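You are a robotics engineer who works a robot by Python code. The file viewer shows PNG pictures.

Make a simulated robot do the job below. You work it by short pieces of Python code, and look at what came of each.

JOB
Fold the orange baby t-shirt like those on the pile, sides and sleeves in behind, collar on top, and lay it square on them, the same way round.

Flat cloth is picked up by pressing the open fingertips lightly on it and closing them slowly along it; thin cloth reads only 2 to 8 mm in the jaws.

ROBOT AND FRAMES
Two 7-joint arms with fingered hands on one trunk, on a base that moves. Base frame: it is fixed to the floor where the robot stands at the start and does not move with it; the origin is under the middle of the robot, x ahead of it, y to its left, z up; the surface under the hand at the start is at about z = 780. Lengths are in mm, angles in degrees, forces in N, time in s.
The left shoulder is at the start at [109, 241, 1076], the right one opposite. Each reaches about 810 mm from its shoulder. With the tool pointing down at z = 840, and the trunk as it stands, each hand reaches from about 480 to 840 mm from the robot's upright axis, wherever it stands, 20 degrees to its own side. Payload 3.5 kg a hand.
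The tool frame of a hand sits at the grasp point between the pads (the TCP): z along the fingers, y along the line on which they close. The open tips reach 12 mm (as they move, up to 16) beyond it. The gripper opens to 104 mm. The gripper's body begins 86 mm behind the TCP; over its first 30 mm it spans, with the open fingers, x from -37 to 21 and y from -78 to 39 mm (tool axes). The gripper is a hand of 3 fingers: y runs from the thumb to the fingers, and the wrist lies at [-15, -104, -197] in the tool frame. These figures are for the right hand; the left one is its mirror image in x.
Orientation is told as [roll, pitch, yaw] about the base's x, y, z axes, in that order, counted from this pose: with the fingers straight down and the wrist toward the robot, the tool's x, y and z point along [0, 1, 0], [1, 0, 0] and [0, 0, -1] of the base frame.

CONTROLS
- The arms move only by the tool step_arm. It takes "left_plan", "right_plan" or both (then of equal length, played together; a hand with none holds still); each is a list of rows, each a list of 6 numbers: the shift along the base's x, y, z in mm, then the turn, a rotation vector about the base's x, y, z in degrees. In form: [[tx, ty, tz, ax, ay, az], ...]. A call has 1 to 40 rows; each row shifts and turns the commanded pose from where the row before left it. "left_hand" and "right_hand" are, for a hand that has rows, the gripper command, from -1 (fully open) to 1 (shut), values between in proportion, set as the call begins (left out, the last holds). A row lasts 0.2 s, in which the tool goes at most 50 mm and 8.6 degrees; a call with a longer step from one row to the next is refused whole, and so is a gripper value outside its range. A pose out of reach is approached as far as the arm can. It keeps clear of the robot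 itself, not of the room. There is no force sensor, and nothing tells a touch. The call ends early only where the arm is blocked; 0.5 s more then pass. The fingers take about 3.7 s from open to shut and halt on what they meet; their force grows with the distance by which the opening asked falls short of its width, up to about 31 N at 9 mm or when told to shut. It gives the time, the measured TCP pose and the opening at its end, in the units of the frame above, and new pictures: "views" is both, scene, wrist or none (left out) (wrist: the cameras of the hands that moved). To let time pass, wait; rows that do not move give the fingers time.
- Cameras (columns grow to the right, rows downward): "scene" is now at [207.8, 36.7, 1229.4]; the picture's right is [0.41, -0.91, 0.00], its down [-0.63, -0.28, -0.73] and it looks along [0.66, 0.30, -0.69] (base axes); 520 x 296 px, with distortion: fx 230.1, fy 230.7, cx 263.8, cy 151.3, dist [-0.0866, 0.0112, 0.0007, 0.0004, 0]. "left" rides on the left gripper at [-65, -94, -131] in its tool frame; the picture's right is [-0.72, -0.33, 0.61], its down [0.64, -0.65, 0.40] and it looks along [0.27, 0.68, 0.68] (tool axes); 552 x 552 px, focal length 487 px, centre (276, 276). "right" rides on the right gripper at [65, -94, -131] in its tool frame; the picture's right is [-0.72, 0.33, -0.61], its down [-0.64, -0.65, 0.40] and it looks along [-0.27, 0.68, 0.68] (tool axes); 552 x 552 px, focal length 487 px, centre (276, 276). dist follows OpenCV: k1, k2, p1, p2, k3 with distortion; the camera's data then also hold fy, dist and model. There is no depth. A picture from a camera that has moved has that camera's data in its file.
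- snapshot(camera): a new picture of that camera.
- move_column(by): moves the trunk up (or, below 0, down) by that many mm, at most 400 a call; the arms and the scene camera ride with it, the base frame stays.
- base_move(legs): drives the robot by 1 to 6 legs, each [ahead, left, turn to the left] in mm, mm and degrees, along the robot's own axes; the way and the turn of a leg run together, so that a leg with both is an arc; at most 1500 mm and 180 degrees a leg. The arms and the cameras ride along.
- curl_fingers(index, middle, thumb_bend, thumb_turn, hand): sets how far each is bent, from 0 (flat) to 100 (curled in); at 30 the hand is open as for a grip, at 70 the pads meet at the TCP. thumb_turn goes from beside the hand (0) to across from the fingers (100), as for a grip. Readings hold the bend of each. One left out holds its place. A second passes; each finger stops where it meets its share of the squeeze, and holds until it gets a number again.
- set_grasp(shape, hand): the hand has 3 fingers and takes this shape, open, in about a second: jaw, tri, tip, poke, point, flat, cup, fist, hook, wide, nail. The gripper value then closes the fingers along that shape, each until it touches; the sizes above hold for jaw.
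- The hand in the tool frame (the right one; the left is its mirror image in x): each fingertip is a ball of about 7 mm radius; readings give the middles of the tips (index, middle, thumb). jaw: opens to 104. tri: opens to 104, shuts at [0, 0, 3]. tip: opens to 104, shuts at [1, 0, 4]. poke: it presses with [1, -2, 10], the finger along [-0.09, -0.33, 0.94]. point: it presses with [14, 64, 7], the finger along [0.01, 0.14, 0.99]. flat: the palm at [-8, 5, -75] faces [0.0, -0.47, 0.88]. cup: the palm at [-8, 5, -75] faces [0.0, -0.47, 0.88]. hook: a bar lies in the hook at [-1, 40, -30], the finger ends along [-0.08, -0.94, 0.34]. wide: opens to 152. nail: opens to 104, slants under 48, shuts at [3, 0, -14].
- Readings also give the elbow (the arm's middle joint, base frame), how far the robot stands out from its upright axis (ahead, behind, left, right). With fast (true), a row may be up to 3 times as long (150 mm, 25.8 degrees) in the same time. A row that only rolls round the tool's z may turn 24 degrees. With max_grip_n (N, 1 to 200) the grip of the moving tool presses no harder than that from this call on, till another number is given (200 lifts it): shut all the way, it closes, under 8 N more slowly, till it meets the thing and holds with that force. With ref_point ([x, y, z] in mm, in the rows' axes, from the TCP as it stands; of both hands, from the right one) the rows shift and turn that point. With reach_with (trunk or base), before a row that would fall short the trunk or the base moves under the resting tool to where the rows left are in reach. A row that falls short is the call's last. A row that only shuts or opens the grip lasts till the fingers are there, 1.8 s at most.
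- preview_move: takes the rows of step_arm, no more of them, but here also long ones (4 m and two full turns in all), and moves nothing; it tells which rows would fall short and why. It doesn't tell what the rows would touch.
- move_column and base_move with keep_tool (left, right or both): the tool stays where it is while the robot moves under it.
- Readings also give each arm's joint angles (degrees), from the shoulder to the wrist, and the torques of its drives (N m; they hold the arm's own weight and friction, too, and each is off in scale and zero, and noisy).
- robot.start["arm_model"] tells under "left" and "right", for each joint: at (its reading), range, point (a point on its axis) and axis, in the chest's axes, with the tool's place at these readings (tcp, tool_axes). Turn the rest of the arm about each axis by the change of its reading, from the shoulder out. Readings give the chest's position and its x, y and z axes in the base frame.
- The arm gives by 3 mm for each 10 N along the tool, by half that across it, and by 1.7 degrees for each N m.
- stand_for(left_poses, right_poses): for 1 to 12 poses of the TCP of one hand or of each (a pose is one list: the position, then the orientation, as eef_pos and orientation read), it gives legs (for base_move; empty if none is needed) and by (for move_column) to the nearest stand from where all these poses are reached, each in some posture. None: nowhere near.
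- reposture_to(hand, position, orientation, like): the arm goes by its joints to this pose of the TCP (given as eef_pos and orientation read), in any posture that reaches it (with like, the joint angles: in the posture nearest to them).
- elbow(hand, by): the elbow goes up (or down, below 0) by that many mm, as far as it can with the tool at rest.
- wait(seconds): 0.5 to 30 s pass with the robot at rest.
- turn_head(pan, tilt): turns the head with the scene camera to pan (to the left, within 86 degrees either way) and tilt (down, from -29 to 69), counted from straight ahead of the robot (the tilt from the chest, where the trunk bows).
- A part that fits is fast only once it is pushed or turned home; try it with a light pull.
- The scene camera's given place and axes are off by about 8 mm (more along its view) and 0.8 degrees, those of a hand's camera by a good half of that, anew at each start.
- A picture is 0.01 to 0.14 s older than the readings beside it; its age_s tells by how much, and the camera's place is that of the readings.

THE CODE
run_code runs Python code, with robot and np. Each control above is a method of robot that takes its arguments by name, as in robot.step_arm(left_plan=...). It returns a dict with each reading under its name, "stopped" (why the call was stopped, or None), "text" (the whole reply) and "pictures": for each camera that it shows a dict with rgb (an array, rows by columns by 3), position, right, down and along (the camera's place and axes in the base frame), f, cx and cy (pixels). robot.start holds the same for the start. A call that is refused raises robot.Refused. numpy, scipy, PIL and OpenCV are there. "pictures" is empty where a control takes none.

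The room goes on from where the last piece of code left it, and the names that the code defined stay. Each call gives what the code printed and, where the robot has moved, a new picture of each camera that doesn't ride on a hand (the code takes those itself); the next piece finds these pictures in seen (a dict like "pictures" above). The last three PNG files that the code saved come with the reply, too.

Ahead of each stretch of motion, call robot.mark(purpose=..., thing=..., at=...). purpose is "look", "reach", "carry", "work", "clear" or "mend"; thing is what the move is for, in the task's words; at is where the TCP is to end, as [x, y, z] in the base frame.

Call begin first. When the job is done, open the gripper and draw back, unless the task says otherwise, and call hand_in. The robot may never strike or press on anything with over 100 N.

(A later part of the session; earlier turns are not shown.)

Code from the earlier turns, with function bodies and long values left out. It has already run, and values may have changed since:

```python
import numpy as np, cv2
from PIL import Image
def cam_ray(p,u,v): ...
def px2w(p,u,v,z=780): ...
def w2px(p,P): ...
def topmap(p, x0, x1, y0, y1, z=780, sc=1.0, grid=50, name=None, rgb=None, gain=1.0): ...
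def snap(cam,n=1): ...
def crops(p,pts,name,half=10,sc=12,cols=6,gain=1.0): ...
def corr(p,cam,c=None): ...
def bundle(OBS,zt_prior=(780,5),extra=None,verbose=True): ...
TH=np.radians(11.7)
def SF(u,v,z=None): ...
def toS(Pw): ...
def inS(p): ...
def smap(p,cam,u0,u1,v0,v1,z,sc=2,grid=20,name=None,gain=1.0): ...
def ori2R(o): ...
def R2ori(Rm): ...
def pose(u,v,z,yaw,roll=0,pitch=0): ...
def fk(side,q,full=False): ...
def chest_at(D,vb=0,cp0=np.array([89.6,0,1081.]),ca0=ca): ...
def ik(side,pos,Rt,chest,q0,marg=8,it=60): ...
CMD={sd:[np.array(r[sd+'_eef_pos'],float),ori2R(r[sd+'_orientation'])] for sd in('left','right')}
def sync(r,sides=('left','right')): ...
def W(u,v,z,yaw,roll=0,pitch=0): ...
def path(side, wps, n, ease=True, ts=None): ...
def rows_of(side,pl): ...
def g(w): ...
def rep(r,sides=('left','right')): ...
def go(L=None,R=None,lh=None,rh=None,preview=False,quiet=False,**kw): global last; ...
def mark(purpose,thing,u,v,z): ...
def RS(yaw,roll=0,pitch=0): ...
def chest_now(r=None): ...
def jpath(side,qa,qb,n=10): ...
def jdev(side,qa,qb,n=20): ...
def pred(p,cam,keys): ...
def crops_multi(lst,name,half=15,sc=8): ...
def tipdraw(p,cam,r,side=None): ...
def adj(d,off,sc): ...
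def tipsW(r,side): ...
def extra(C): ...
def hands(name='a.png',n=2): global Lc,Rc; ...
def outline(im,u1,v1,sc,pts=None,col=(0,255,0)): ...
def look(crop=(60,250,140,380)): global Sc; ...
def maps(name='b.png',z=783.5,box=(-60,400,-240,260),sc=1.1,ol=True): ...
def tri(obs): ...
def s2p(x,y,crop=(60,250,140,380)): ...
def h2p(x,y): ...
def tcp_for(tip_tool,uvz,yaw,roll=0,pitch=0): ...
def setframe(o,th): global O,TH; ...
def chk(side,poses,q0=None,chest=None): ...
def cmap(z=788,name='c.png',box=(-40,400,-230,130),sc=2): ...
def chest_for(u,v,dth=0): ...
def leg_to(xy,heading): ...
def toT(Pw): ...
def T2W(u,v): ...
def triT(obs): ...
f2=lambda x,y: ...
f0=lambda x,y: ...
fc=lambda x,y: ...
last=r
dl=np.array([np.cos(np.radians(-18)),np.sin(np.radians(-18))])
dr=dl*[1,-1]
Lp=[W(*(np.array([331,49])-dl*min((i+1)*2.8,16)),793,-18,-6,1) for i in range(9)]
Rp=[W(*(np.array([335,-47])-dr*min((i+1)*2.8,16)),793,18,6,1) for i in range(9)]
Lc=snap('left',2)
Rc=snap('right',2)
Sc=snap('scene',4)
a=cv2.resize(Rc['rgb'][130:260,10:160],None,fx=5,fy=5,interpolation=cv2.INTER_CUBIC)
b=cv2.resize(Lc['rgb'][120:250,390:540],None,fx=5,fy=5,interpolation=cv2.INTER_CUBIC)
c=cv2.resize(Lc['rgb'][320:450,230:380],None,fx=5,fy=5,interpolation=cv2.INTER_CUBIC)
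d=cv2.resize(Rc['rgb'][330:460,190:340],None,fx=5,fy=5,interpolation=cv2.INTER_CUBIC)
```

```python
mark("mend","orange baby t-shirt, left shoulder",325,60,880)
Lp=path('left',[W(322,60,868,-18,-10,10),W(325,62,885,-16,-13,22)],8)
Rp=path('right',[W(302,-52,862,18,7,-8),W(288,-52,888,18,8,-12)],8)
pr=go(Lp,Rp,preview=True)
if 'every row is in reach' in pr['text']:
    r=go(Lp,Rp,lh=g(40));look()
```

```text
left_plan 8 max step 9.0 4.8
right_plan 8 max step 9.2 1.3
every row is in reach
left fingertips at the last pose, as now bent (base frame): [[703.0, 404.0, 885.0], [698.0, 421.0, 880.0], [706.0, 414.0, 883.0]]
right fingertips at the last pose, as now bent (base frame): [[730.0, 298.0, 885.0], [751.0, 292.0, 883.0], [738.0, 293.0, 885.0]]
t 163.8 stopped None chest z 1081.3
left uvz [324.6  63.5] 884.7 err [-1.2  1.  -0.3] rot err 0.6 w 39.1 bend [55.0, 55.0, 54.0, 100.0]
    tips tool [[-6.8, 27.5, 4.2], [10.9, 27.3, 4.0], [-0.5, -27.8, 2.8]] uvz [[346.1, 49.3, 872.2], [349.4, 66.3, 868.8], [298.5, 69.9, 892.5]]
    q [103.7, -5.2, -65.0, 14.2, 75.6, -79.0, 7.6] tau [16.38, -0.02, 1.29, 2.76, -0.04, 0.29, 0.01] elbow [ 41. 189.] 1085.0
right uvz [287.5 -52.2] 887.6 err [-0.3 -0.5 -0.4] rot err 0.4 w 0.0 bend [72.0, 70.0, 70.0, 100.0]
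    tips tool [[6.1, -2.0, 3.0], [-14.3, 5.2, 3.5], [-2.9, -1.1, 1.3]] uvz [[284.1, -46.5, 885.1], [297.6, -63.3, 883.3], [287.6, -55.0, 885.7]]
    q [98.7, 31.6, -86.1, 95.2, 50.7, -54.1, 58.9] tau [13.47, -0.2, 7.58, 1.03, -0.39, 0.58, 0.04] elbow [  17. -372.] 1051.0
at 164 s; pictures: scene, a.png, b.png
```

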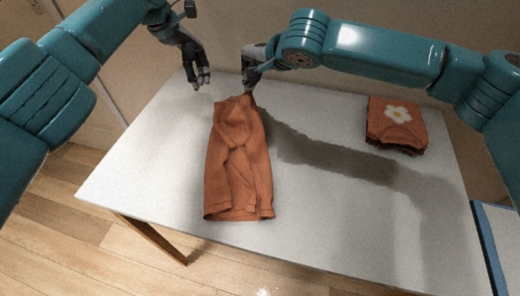

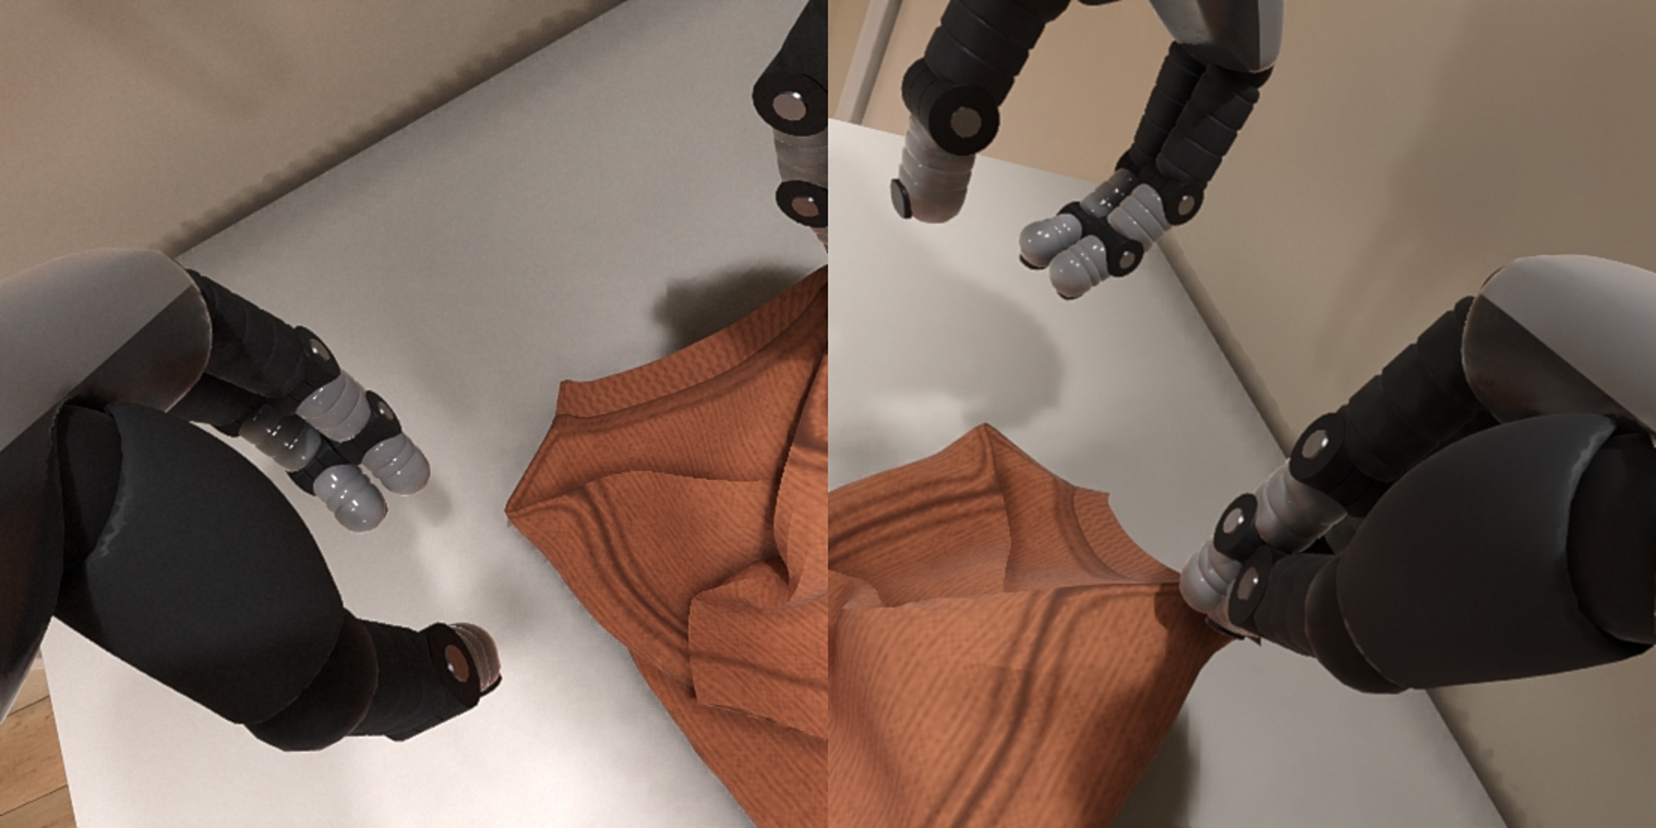

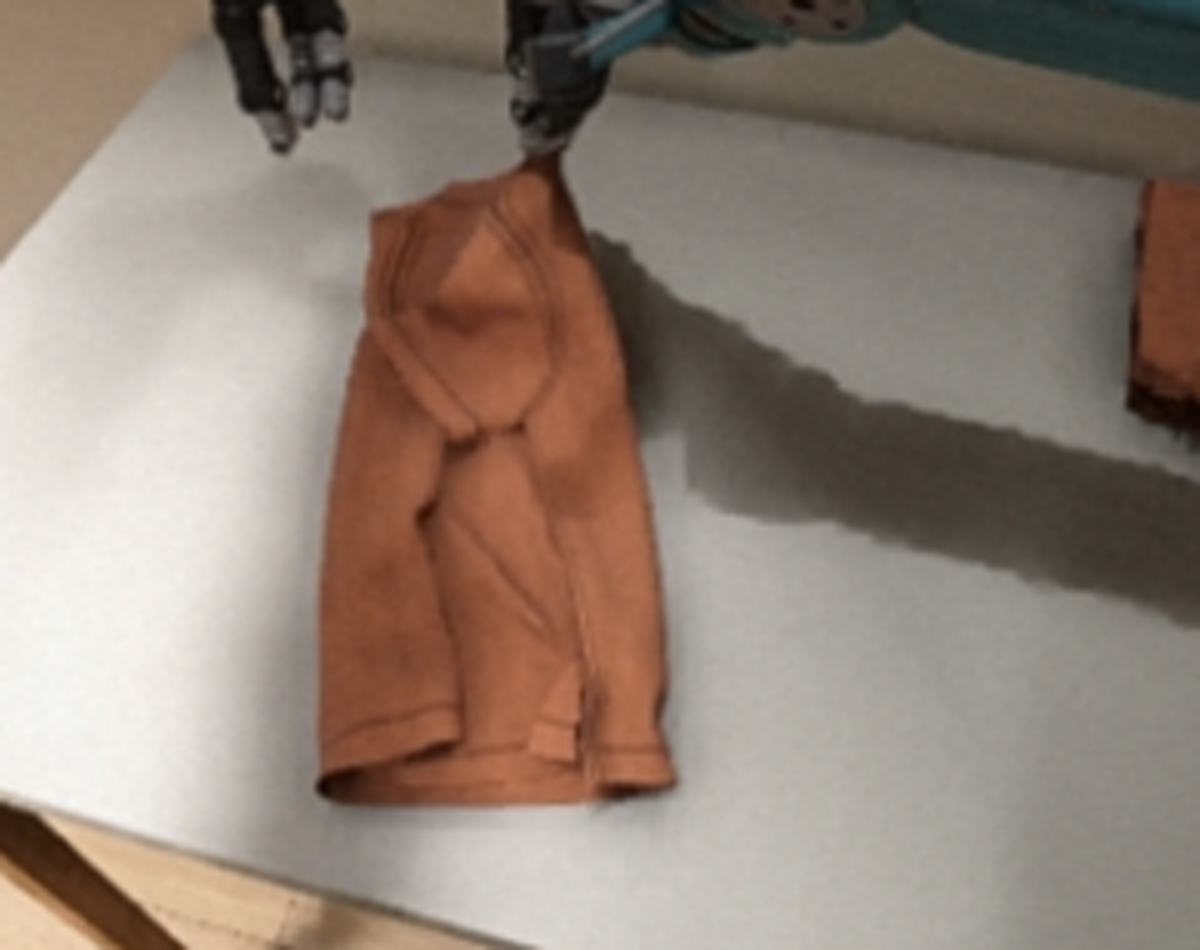

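```python
print('left corner',tri([(Rc,'right',h2p(985,424)),(Lc,'left',h2p(506,511)),(Sc,'scene',s2p(371,213))]))
print('left collar tip',tri([(Rc,'right',h2p(1108,493)),(Lc,'left',h2p(561,381))]))
print('collar seam/shoulder',tri([(Rc,'right',h2p(1070,487)),(Lc,'left',h2p(556,418))]))
print('armhole top',tri([(Rc,'right',h2p(1002,490)),(Lc,'left',h2p(597,477))]))
print('left side notch',tri([(Lc,'left',h2p(630,648)),(Sc,'scene',s2p(366,322))]))
print('cuff corner',tri([(Lc,'left',h2p(693,698)),(Sc,'scene',s2p(372,322))]))
cmap(z=790,box=(-60,400,-180,180))
```

```text
left corner (array([329.9,  41.4, 814.2]), [1.2, 0.5, 0.8])
left collar tip (array([344. ,  -3.8, 820.8]), [1.1, 1.1])
collar seam/shoulder (array([338. ,   6.3, 815.7]), [0.8, 0.8])
armhole top (array([313.3,  14.8, 820.5]), [1.0, 1.0])
left side notch (array([272.5,  48.3, 788.9]), [0.6, 0.6])
cuff corner (array([251.2,  43.9, 809.3]), [1.3, 1.3])
at 164 s; pictures: c.png
```

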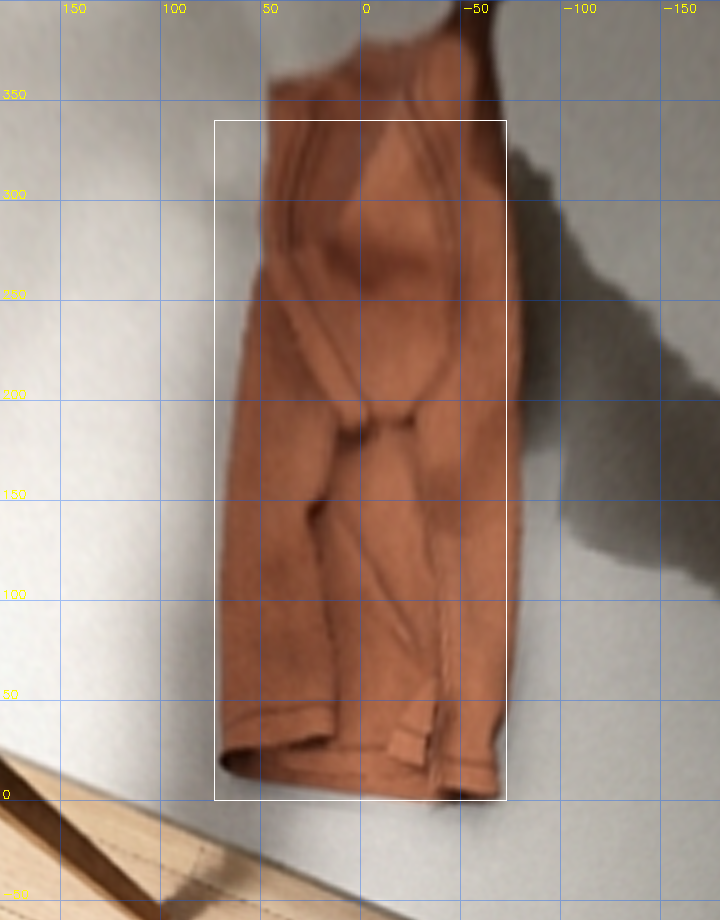

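```python
Lp=path('left',[W(308,62,905,-16,-18,16)],7)
Rp=path('right',[W(268,-50,910,18,8,-16),W(240,-48,930,18,9,-20)],7)
pr=go(Lp,Rp,preview=True)
if 'every row is in reach' in pr['text']:
    r=go(Lp,Rp);look()
```

```text
left_plan 7 max step 5.1 1.5
right_plan 7 max step 12.4 1.6
every row is in reach
left fingertips at the last pose, as now bent (base frame): [[713.0, 403.0, 895.0], [707.0, 418.0, 890.0], [661.0, 392.0, 909.0]]
right fingertips at the last pose, as now bent (base frame): [[689.0, 274.0, 927.0], [709.0, 269.0, 926.0], [697.0, 270.0, 927.0]]
t 165.6 stopped None chest z 1081.0
left uvz [307.9  62.8] 904.5 err [-0.5  0.6 -0.5] rot err 0.8 w 39.1 bend [55.0, 55.0, 54.0, 100.0]
    tips tool [[-6.8, 27.5, 4.2], [10.9, 27.3, 4.0], [-0.5, -27.8, 2.8]] uvz [[330.9, 48.2, 895.4], [334.0, 64.9, 890.4], [281.2, 69.0, 909.4]]
    q [97.0, 13.3, -64.4, 53.7, 75.2, -78.2, 28.1] tau [15.61, 0.28, 4.2, 2.31, -0.13, 0.47, 0.07] elbow [ 41. 286.] 1050.0
right uvz [239.9 -48.3] 929.9 err [ 0.1 -0.3 -0.1] rot err 0.4 w 0.0 bend [72.0, 70.0, 70.0, 100.0]
    tips tool [[6.1, -2.3, 1.3], [-14.3, 5.2, 3.5], [-2.9, -1.1, 1.3]] uvz [[236.0, -43.1, 928.8], [250.6, -59.1, 926.2], [240.3, -51.0, 927.9]]
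    q [99.1, 38.3, -83.7, 113.4, 40.0, -58.9, 70.7] tau [12.58, -0.09, 8.09, 1.26, -0.41, 0.36, -0.06] elbow [  -0. -404.] 1056.0
at 166 s; pictures: scene, a.png, b.png
```

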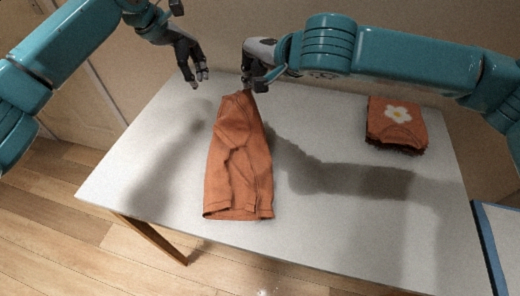

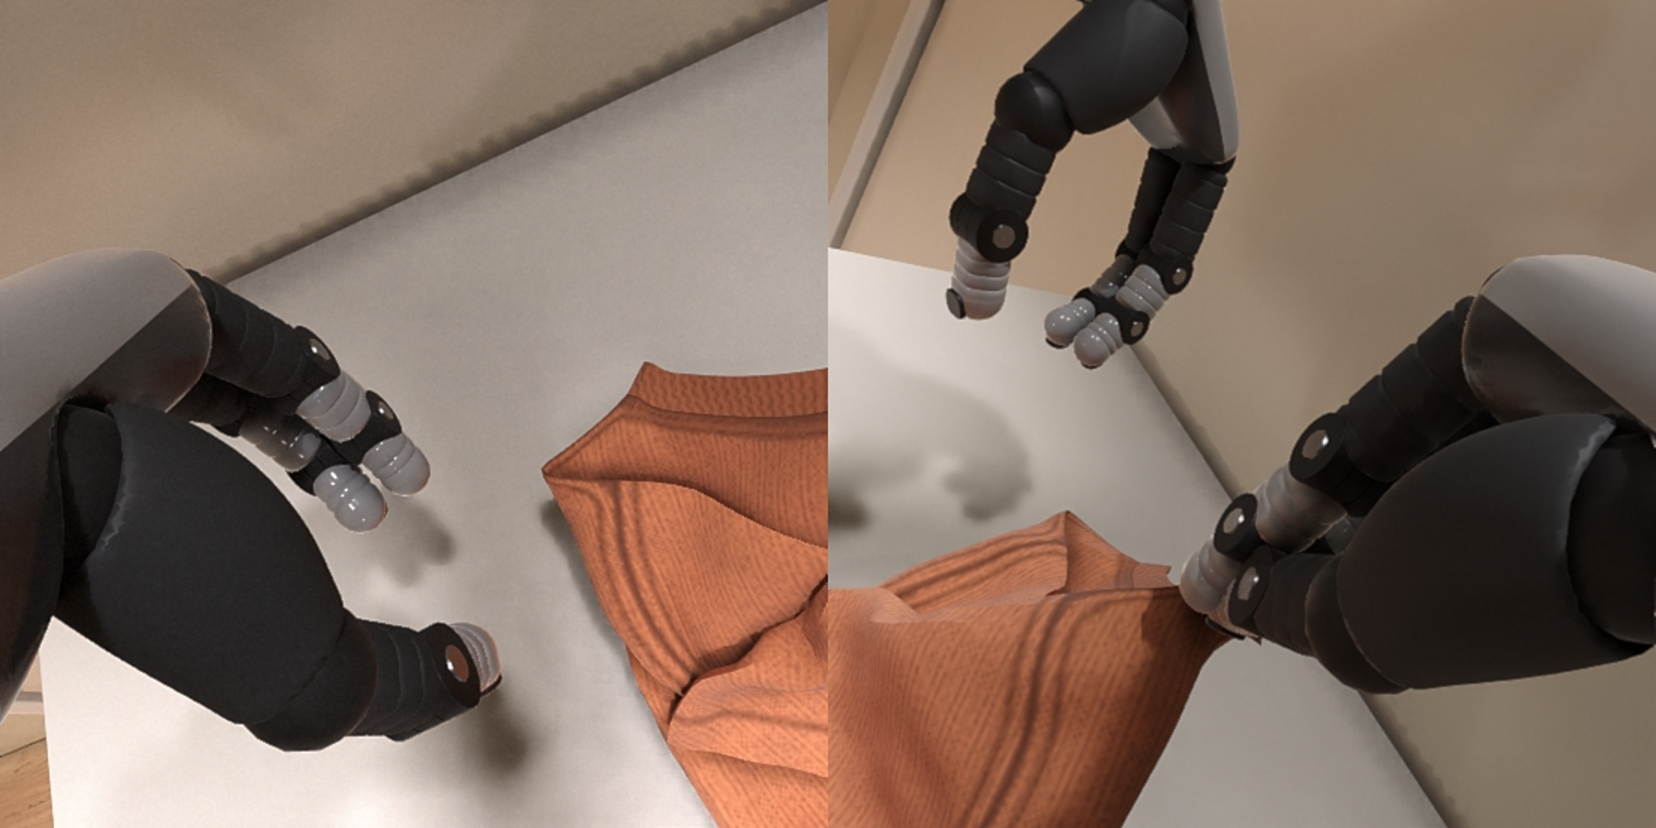

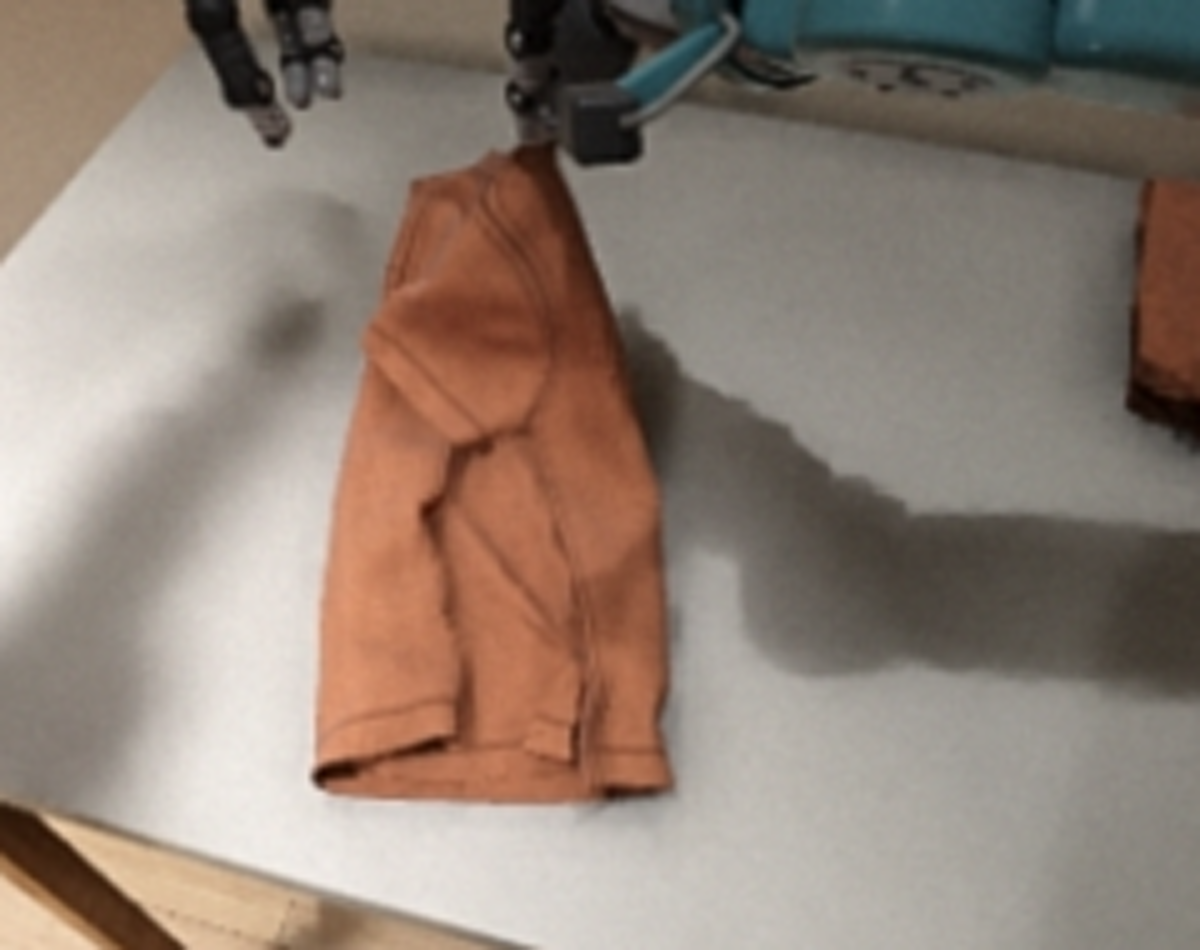

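```python
look()
print(CMD)
import inspect
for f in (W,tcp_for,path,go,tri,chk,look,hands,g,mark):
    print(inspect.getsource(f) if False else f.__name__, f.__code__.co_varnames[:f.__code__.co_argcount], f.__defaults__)
P=tri([(Lc,'left',h2p(543,469)),(Rc,'right',h2p(1067,512)),(Sc,'scene',s2p(412,181))])
print(P)
rep(last)
```

```text
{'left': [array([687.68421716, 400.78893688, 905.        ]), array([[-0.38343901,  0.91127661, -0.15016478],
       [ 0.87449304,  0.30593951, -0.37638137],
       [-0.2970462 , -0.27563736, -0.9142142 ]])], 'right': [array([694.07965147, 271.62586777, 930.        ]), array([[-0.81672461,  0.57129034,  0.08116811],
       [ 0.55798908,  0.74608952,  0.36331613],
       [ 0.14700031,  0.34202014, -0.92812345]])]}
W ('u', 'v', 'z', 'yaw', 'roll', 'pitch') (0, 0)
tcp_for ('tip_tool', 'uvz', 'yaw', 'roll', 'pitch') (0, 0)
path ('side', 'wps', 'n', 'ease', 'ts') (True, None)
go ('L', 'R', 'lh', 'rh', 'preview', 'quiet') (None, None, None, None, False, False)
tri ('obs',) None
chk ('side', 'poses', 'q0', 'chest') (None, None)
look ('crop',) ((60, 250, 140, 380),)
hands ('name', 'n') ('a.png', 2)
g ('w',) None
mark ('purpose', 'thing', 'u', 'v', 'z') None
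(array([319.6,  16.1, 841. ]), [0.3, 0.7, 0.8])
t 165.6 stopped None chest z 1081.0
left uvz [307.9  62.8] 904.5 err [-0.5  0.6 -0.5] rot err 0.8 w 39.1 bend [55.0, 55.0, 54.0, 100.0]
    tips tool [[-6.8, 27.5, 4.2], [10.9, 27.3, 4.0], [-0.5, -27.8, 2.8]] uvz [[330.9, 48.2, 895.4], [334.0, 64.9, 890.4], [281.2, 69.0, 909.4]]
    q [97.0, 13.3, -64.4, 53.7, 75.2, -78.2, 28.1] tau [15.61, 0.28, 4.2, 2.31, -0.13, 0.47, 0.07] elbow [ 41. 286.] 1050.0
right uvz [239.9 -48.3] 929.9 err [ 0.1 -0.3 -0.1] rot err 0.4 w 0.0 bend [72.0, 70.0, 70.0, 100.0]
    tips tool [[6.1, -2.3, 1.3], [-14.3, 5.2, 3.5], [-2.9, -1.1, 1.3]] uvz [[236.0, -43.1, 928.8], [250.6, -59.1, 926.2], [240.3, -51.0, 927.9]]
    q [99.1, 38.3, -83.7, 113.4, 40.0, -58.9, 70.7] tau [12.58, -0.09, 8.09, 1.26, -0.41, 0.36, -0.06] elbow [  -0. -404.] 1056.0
at 166 s; pictures: a.png, b.png
```

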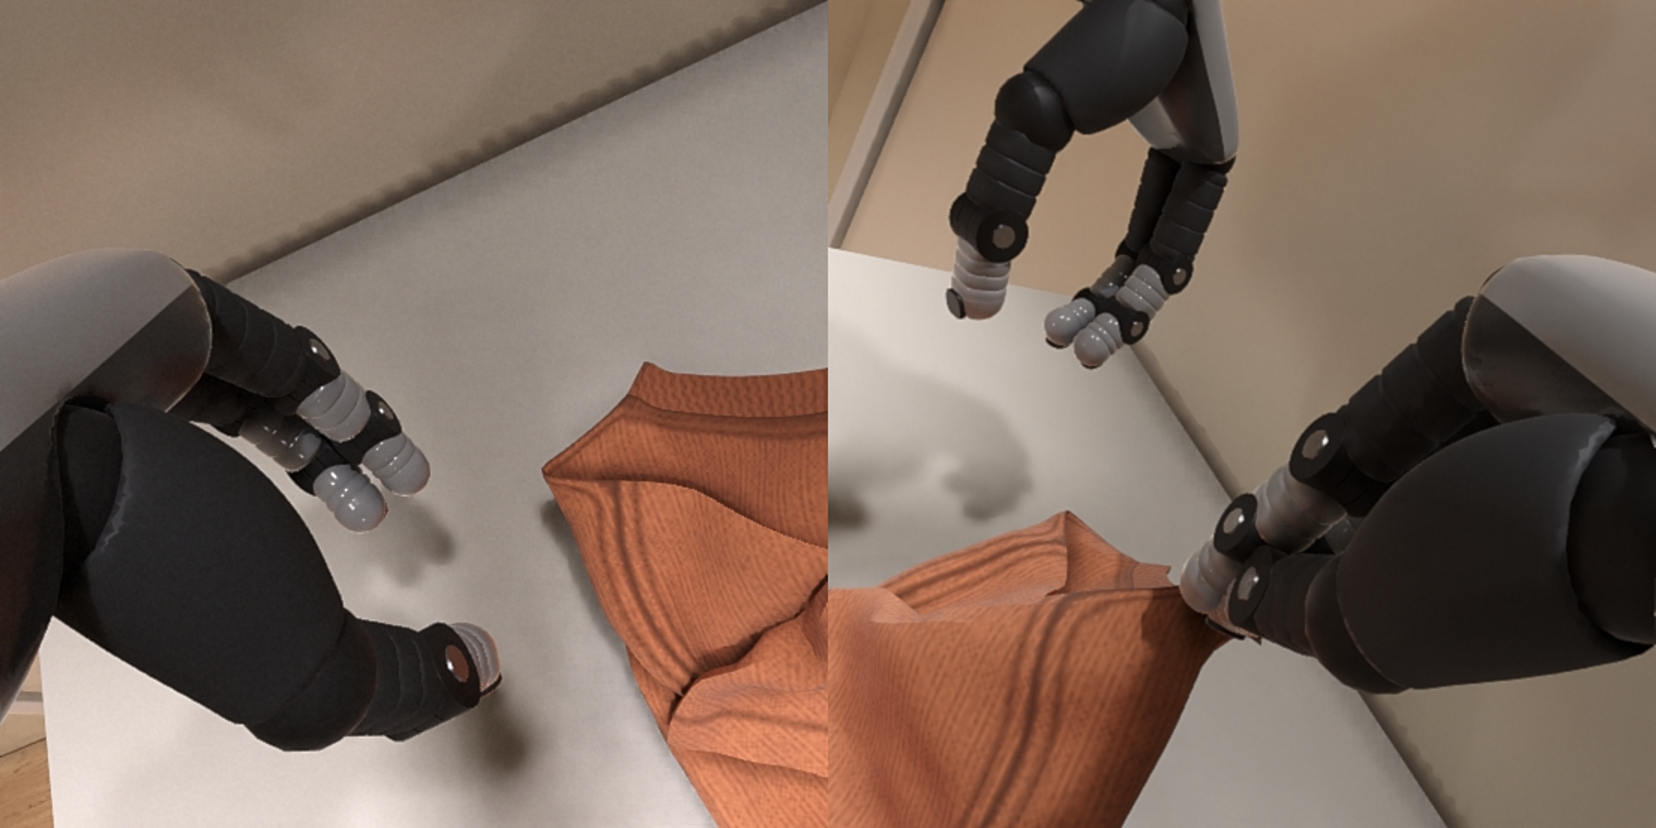

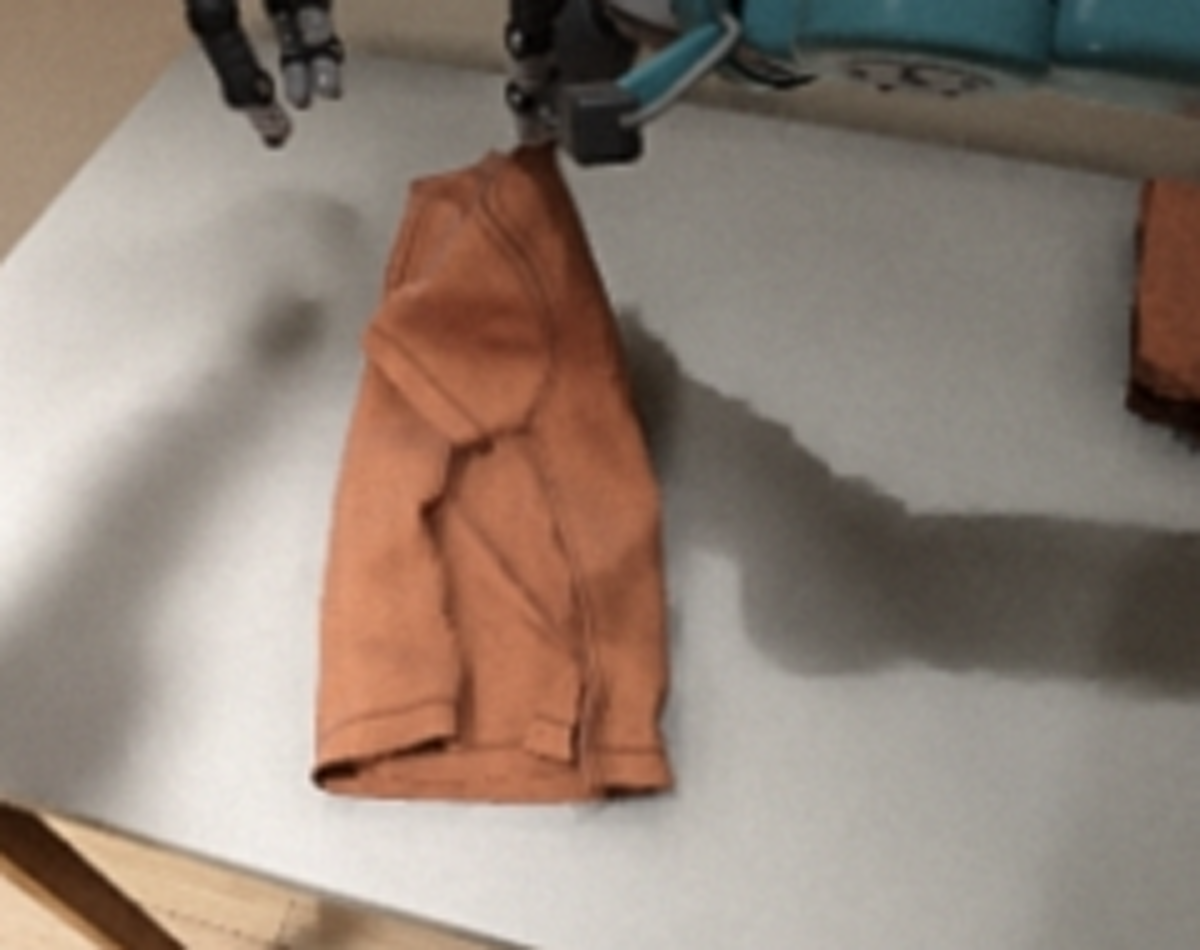

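```python
print('collar tip',tri([(Lc,'left',h2p(646,362)),(Rc,'right',h2p(1170,566))]))
print('collar base',tri([(Lc,'left',h2p(631,396)),(Rc,'right',h2p(1135,562))]))
print('cuff pt',tri([(Lc,'left',h2p(668,727)),(Sc,'scene',s2p(366,345))]))
print('cuff pt2',tri([(Lc,'left',h2p(683,694)),(Sc,'scene',s2p(380,305))]))
from PIL import Image
def zoom(p,box,name,s=4):
    im=Image.fromarray(p['rgb']).crop(box); im=im.resize((im.width*s,im.height*s),Image.BICUBIC); im.save(name)
zoom(Lc,(330,220,552,552),'c.png',3)
zoom(Rc,(0,300,330,552),'d.png',3)
print(np.round(toS(np.array(Lc['position'])),1),np.round(toS(np.array(Rc['position'])),1),np.round(toS(np.array(Sc['position'])),1))
```

```text
collar tip (array([314.9, -27.7, 861.4]), [0.8, 0.8])
collar base (array([312.4, -18. , 854.1]), [0.0, 0.0])
cuff pt (array([240.4,  45.8, 804.7]), [0.7, 0.7])
cuff pt2 (array([244.3,  35.9, 827. ]), [0.1, 0.1])
[250.5  54.6] [ 97.5 -48.3] [-158.5  -10.5]
at 166 s; pictures: c.png, d.png
```

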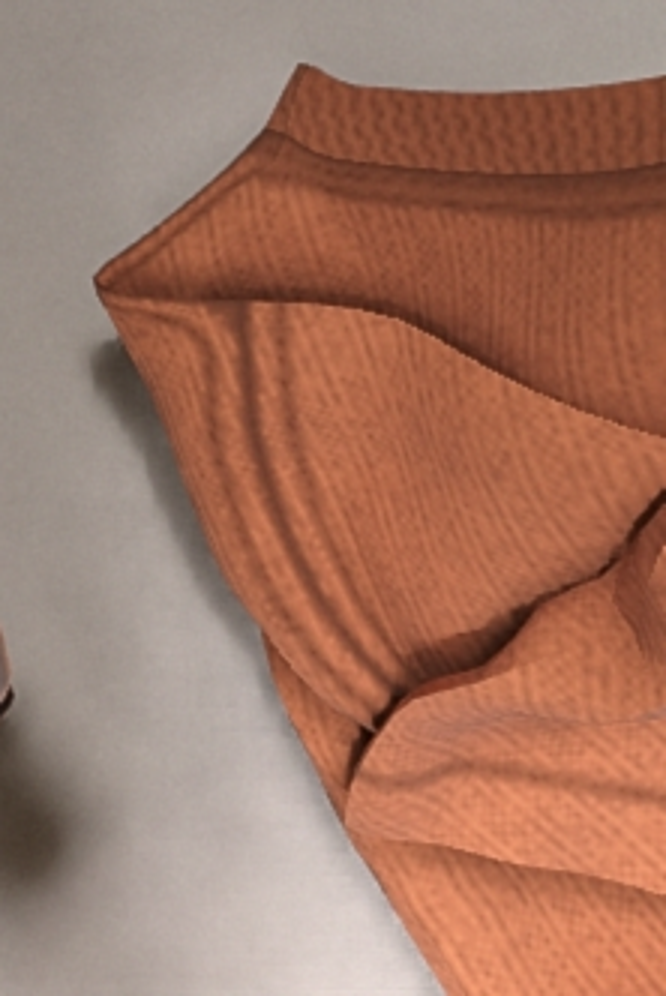

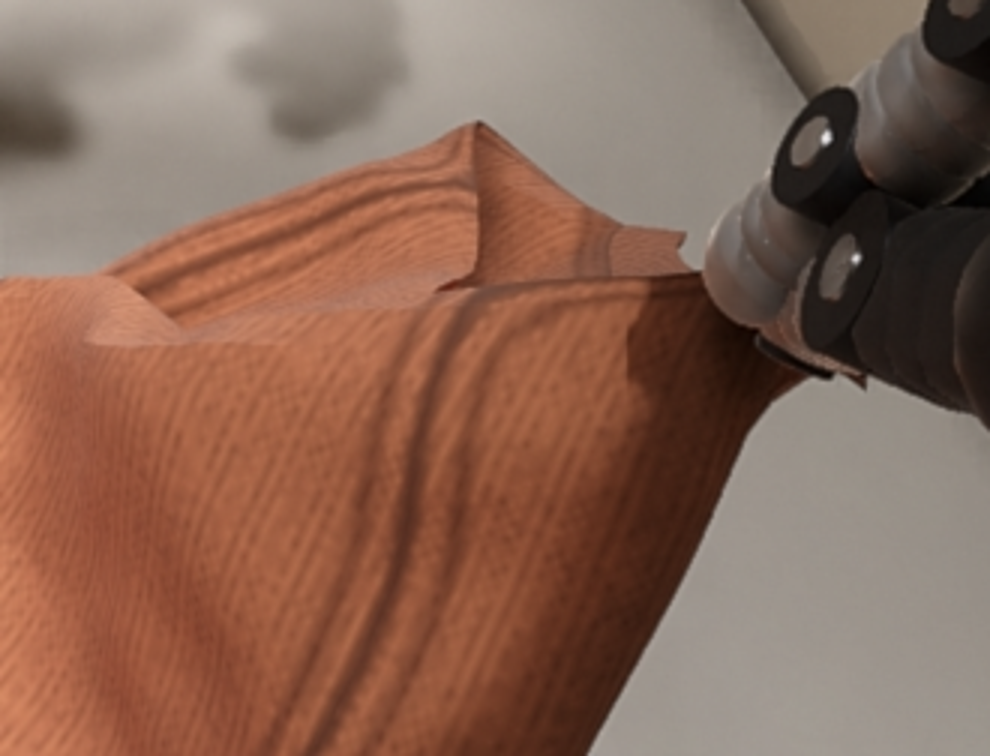

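```python
k=tri([(Lc,'left',(330+400/3,220+320/3)),(Rc,'right',(475/3,300+272/3))]); print('flap kink',k)
C=np.array([319.6,16.1,841.]); E=np.array([240.4,45.8,804.7]); B=np.array([312.4,-18,854.1]); F2=np.array([244.3,35.9,827.])
un=lambda a:a/np.linalg.norm(a)
n=un(np.cross(E-C,B-C)); n*=np.sign(n[2]); nf=un(np.cross(F2-C,k[0]-C)); nf*=np.sign(nf[2]); print(n,nf)
from scipy.spatial.transform import Rotation as Ro
Rs=Ro.from_euler('z',-TH if abs(TH)<4 else -np.radians(TH)).as_matrix()
def inS(w):
    p,R=w[0],w[1]
    return np.r_[toS(p)[:2],p[2]], Rs@R
def hull(side):
    s=1 if side=='right' else -1
    pts=[((0,0,0),10),((0,18,-25),14),((0,35,-55),22),((-5,25,-90),26),((-8,-10,-105),30),((-8,-50,-105),30),((0,-25,-30),12),((0,-45,-65),20),((-10,-60,-150),36),((-15,-104,-197),42),((68,-102,-139),30),((40,-110,-170),15)]
    return [(np.array([s*p[0],p[1],p[2]],float),r) for p,r in pts]
def clear(wl,wr):
    best=(1e9,)
    for i,(a,ra) in enumerate(hull('left')):
        for j,(b,rb) in enumerate(hull('right')):
            d=np.linalg.norm((wl[0]+wl[1]@a)-(wr[0]+wr[1]@b))-ra-rb
            if d<best[0]: best=(round(d),i,j)
    return best
print(type(W(0,0,800,0)), clear(CMD['left'],CMD['right']))
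for yaw,roll,pitch in [(-16,-18,16),(-20,-24,20),(-20,-28,24),(-25,-28,24),(-15,-28,28),(-20,-33,24)]:
    w=W(296,8,834,yaw,roll,pitch); p,R=inS(w)
    print((yaw,roll,pitch),'ang body',round(np.degrees(np.arcsin(-R[:,1]@n))),'flap',round(np.degrees(np.arcsin(-R[:,1]@nf))),'x tilt',round(np.degrees(np.arcsin(R[:,0]@n))),'clear',clear(w,CMD['right']),'C in tool',np.round(R.T@(C-p)),'kink',np.round(R.T@(k[0]-p)))
    chk('left',[(296,8,834,yaw,roll,pitch)])
```

```text
flap kink (array([279.5,  -8.6, 853.5]), [1.2, 1.2])
[-0.25705673  0.39338074  0.88270801] [-0.03221522  0.49245376  0.86974219]
<class 'tuple'> (82, 10, 3)
(-16, -18, 16) ang body 36 flap 24 x tilt 3 clear (8, 10, 2) C in tool [ 10.  18. -16.] kink [-24. -16.  -9.]
left (296, 8, 834, -16, -18, 16) err 0.0 [ 91.   7. -68.  52.  71. -71.  32.] elbow [ 40. 254.] 1015.0
(-20, -24, 20) ang body 41 flap 29 x tilt -2 clear (20, 10, 2) C in tool [  9.  16. -18.] kink [-25. -16.  -5.]
left (296, 8, 834, -20, -24, 20) err 0.0 [ 92.   3. -64.  39.  78. -73.  22.] elbow [ 41. 233.] 1021.0
(-20, -28, 24) ang body 45 flap 32 x tilt -3 clear (28, 10, 2) C in tool [  7.  15. -20.] kink [-25. -17.  -2.]
left (296, 8, 834, -20, -28, 24) err 0.0 [ 94.  -2. -61.  25.  81. -75.  16.] elbow [ 41. 207.] 1033.0
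(-25, -28, 24) ang body 46 flap 35 x tilt -5 clear (30, 10, 2) C in tool [  9.  14. -20.] kink [-26. -15.  -3.]
left (296, 8, 834, -25, -28, 24) err 4.1 [ 98.  -7. -72.  11.  95. -75.   4.] elbow [ 38. 176.] 1052.0
(-15, -28, 28) ang body 46 flap 33 x tilt -1 clear (26, 10, 2) C in tool [  5.  15. -21.] kink [-23. -19.  -1.]
left (296, 8, 834, -15, -28, 28) err 0.0 [ 96.  -6. -61.  15.  80. -76.  17.] elbow [ 39. 183.] 1047.0
(-20, -33, 24) ang body 45 flap 32 x tilt -7 clear (40, 10, 2) C in tool [  5.  15. -21.] kink [-25. -17.  -0.]
left (296, 8, 834, -20, -33, 24) err 0.0 [ 92.   0. -59.  27.  83. -75.  17.] elbow [ 41. 218.] 1025.0
at 166 s; pictures: none, as the robot has not moved
```

```python
ori=(-18,-26,20)
p,R=inS(W(296,8,834,*ori))
Gp=C-R@np.array([16,14,-21.]); pre=Gp-R@np.array([0,-4,42.])
print(Gp,pre,clear(W(*Gp,*ori),CMD['right']),clear(W(*pre,*ori),CMD['right']))
Lp=path('left',[W(*pre,*ori),W(*Gp,*ori)],10)
t=go(Lp,None,lh=g(54),preview=True)
print(str(t)[:400])
```

```text
[295.94149379  -1.01319786 834.64283532] [317.48491748  11.3460089  868.74754033] (16, 10, 2) (45, 10, 2)
left_plan 10 max step 12.9 1.8
every row is in reach
left fingertips at the last pose, as now bent (base frame): [[739.0, 343.0, 824.0], [732.0, 357.0, 817.0], [687.0, 334.0, 841.0]]
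{'stopped': None, 'text': 'every row is in reach\nleft fingertips at the last pose, as now bent (base frame): [[739.0, 343.0, 824.0], [732.0, 357.0, 817.0], [687.0, 334.0, 841.0]]', 'every row is in reach': '', 'left fingertips at the last pose, as now bent (base frame)': [[739.0, 343.0, 824.0], [732.0, 357.0, 817.0], [687.0, 334.0, 841.0]], 'pictures': {}}
at 166 s; pictures: scene
```

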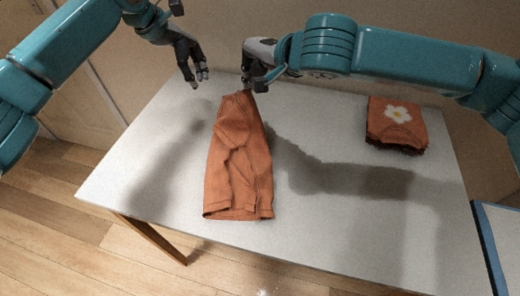

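```python
mark('mend','orange baby t-shirt, left shoulder corner',*Gp)
r=go(Lp,None,lh=g(54))
look()
```

```text
t 168.1 stopped None chest z 1081.0
left uvz [2.957e+02 1.000e-01] 833.6 err [-0.8  0.7 -1. ] rot err 0.5 w 52.1 bend [49.0, 49.0, 50.0, 100.0]
    tips tool [[-6.2, 33.6, 3.9], [11.2, 33.6, 4.3], [-0.6, -34.1, 3.0]] uvz [[323.3, -16.5, 821.6], [325.6, -1.0, 814.1], [263.8, 8.5, 842.7]]
    q [90.1, 3.8, -62.4, 41.9, 76.0, -72.2, 25.6] tau [15.81, -0.95, 3.51, 2.45, 0.16, 0.34, -0.01] elbow [ 40. 236.] 1014.0
at 168 s; pictures: scene, a.png, b.png
```

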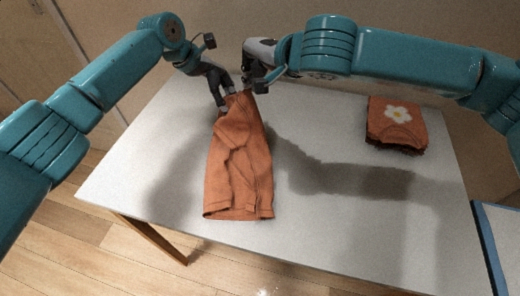

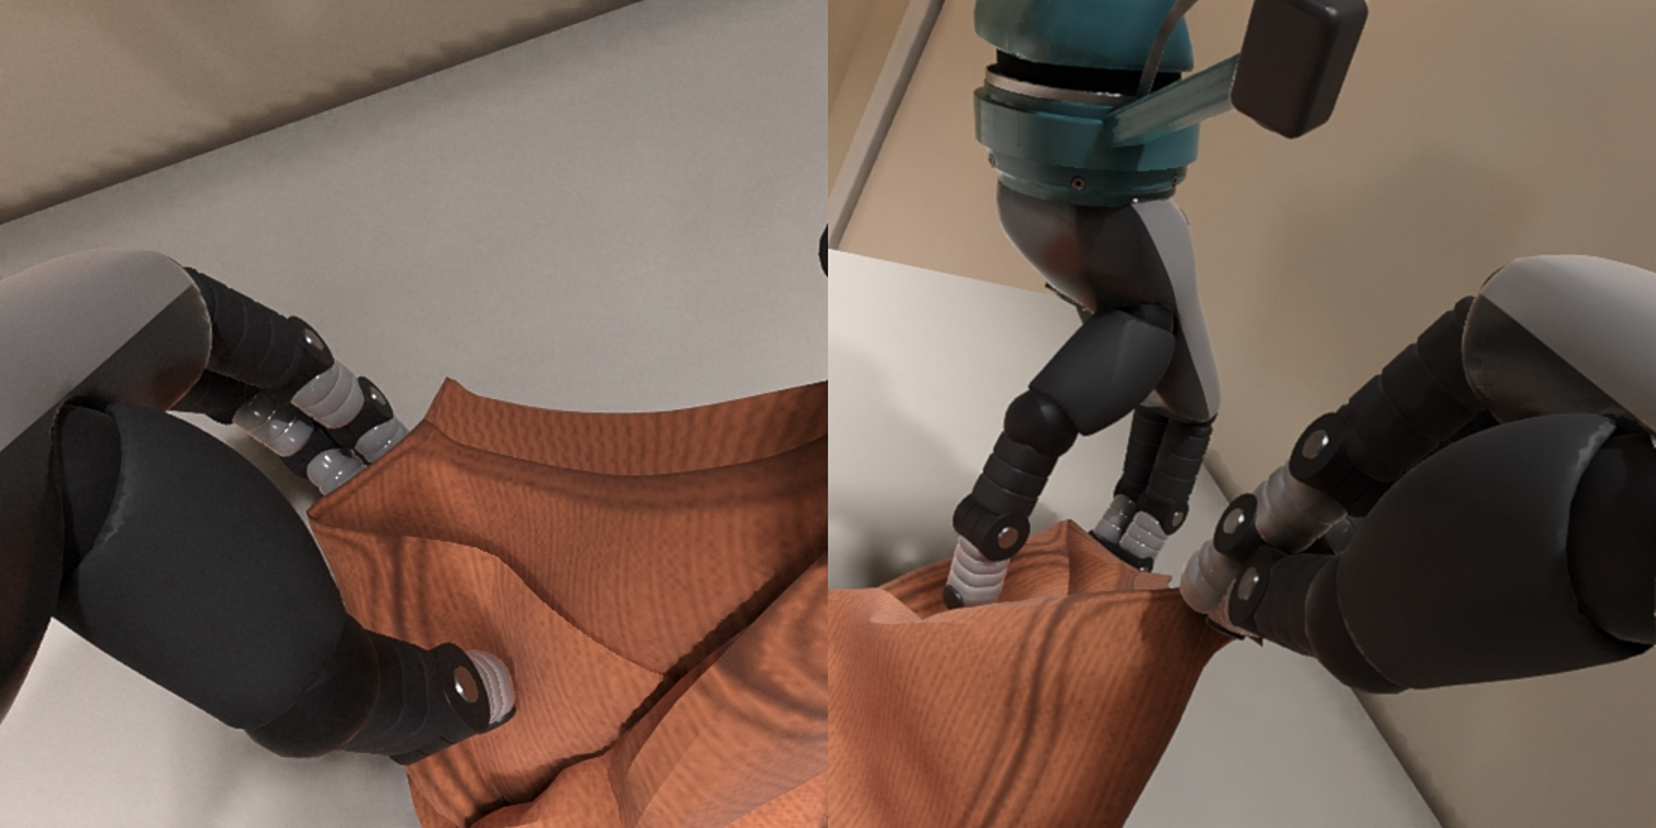

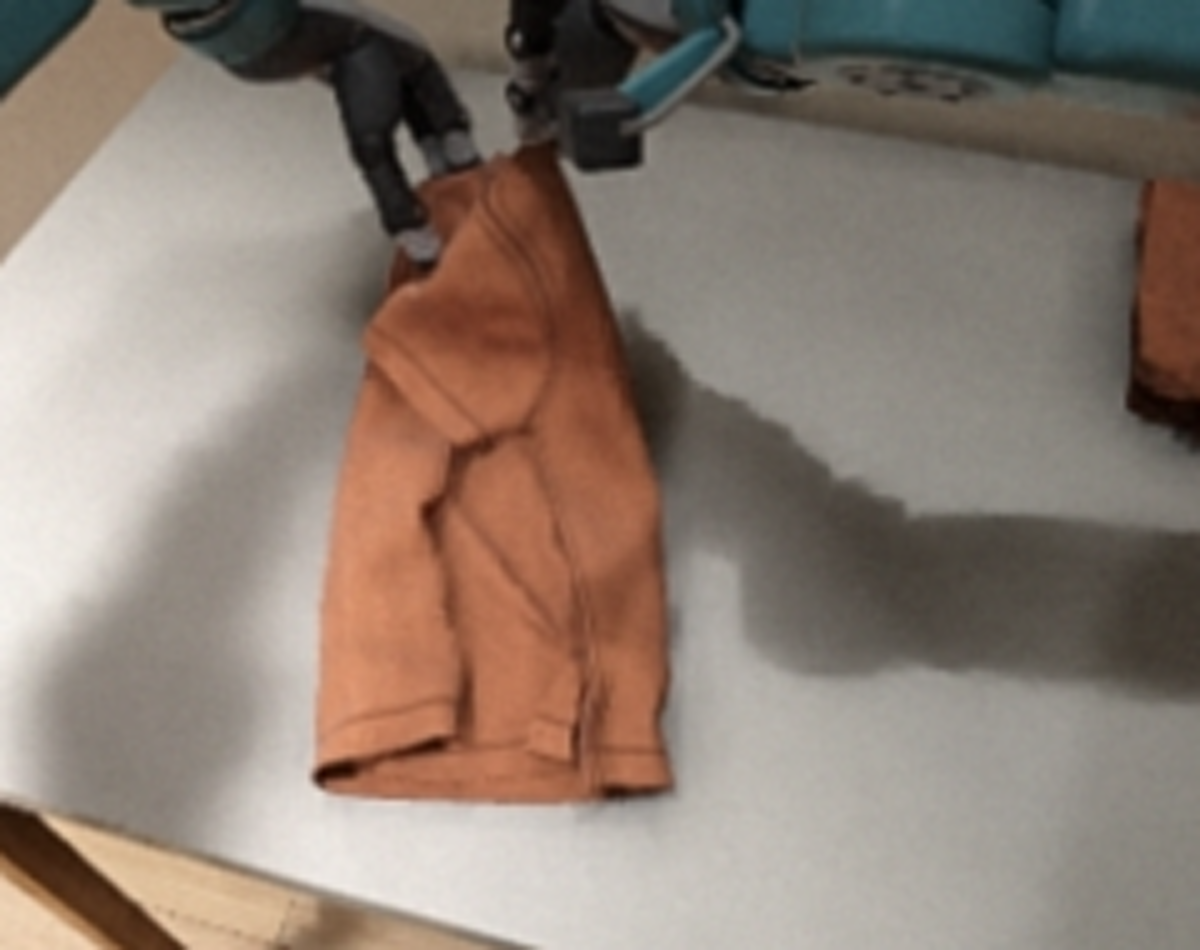

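```python
G2=Gp+R@np.array([0,-5,0.])
Lp=path('left',[W(*G2,*ori)],10)
r=go(Lp,None,lh=1.0)
look()
```

```text
t 171.1 stopped None chest z 1081.0
left uvz [291.2   1.8] 835.9 err [-1.   1.  -0.5] rot err 0.5 w 0.0 bend [69.0, 71.0, 70.0, 100.0]
    tips tool [[-6.4, 3.0, 4.1], [10.6, 2.7, 4.1], [0.6, -9.7, 4.0]] uvz [[291.3, -6.1, 834.0], [293.4, 9.3, 827.2], [280.9, 3.9, 835.5]]
    q [89.6, 5.3, -62.4, 45.3, 75.7, -72.7, 27.4] tau [15.29, -0.23, 3.42, 2.77, -0.01, 0.33, 0.01] elbow [ 40. 245.] 1011.0
at 171 s; pictures: scene, a.png, b.png
```

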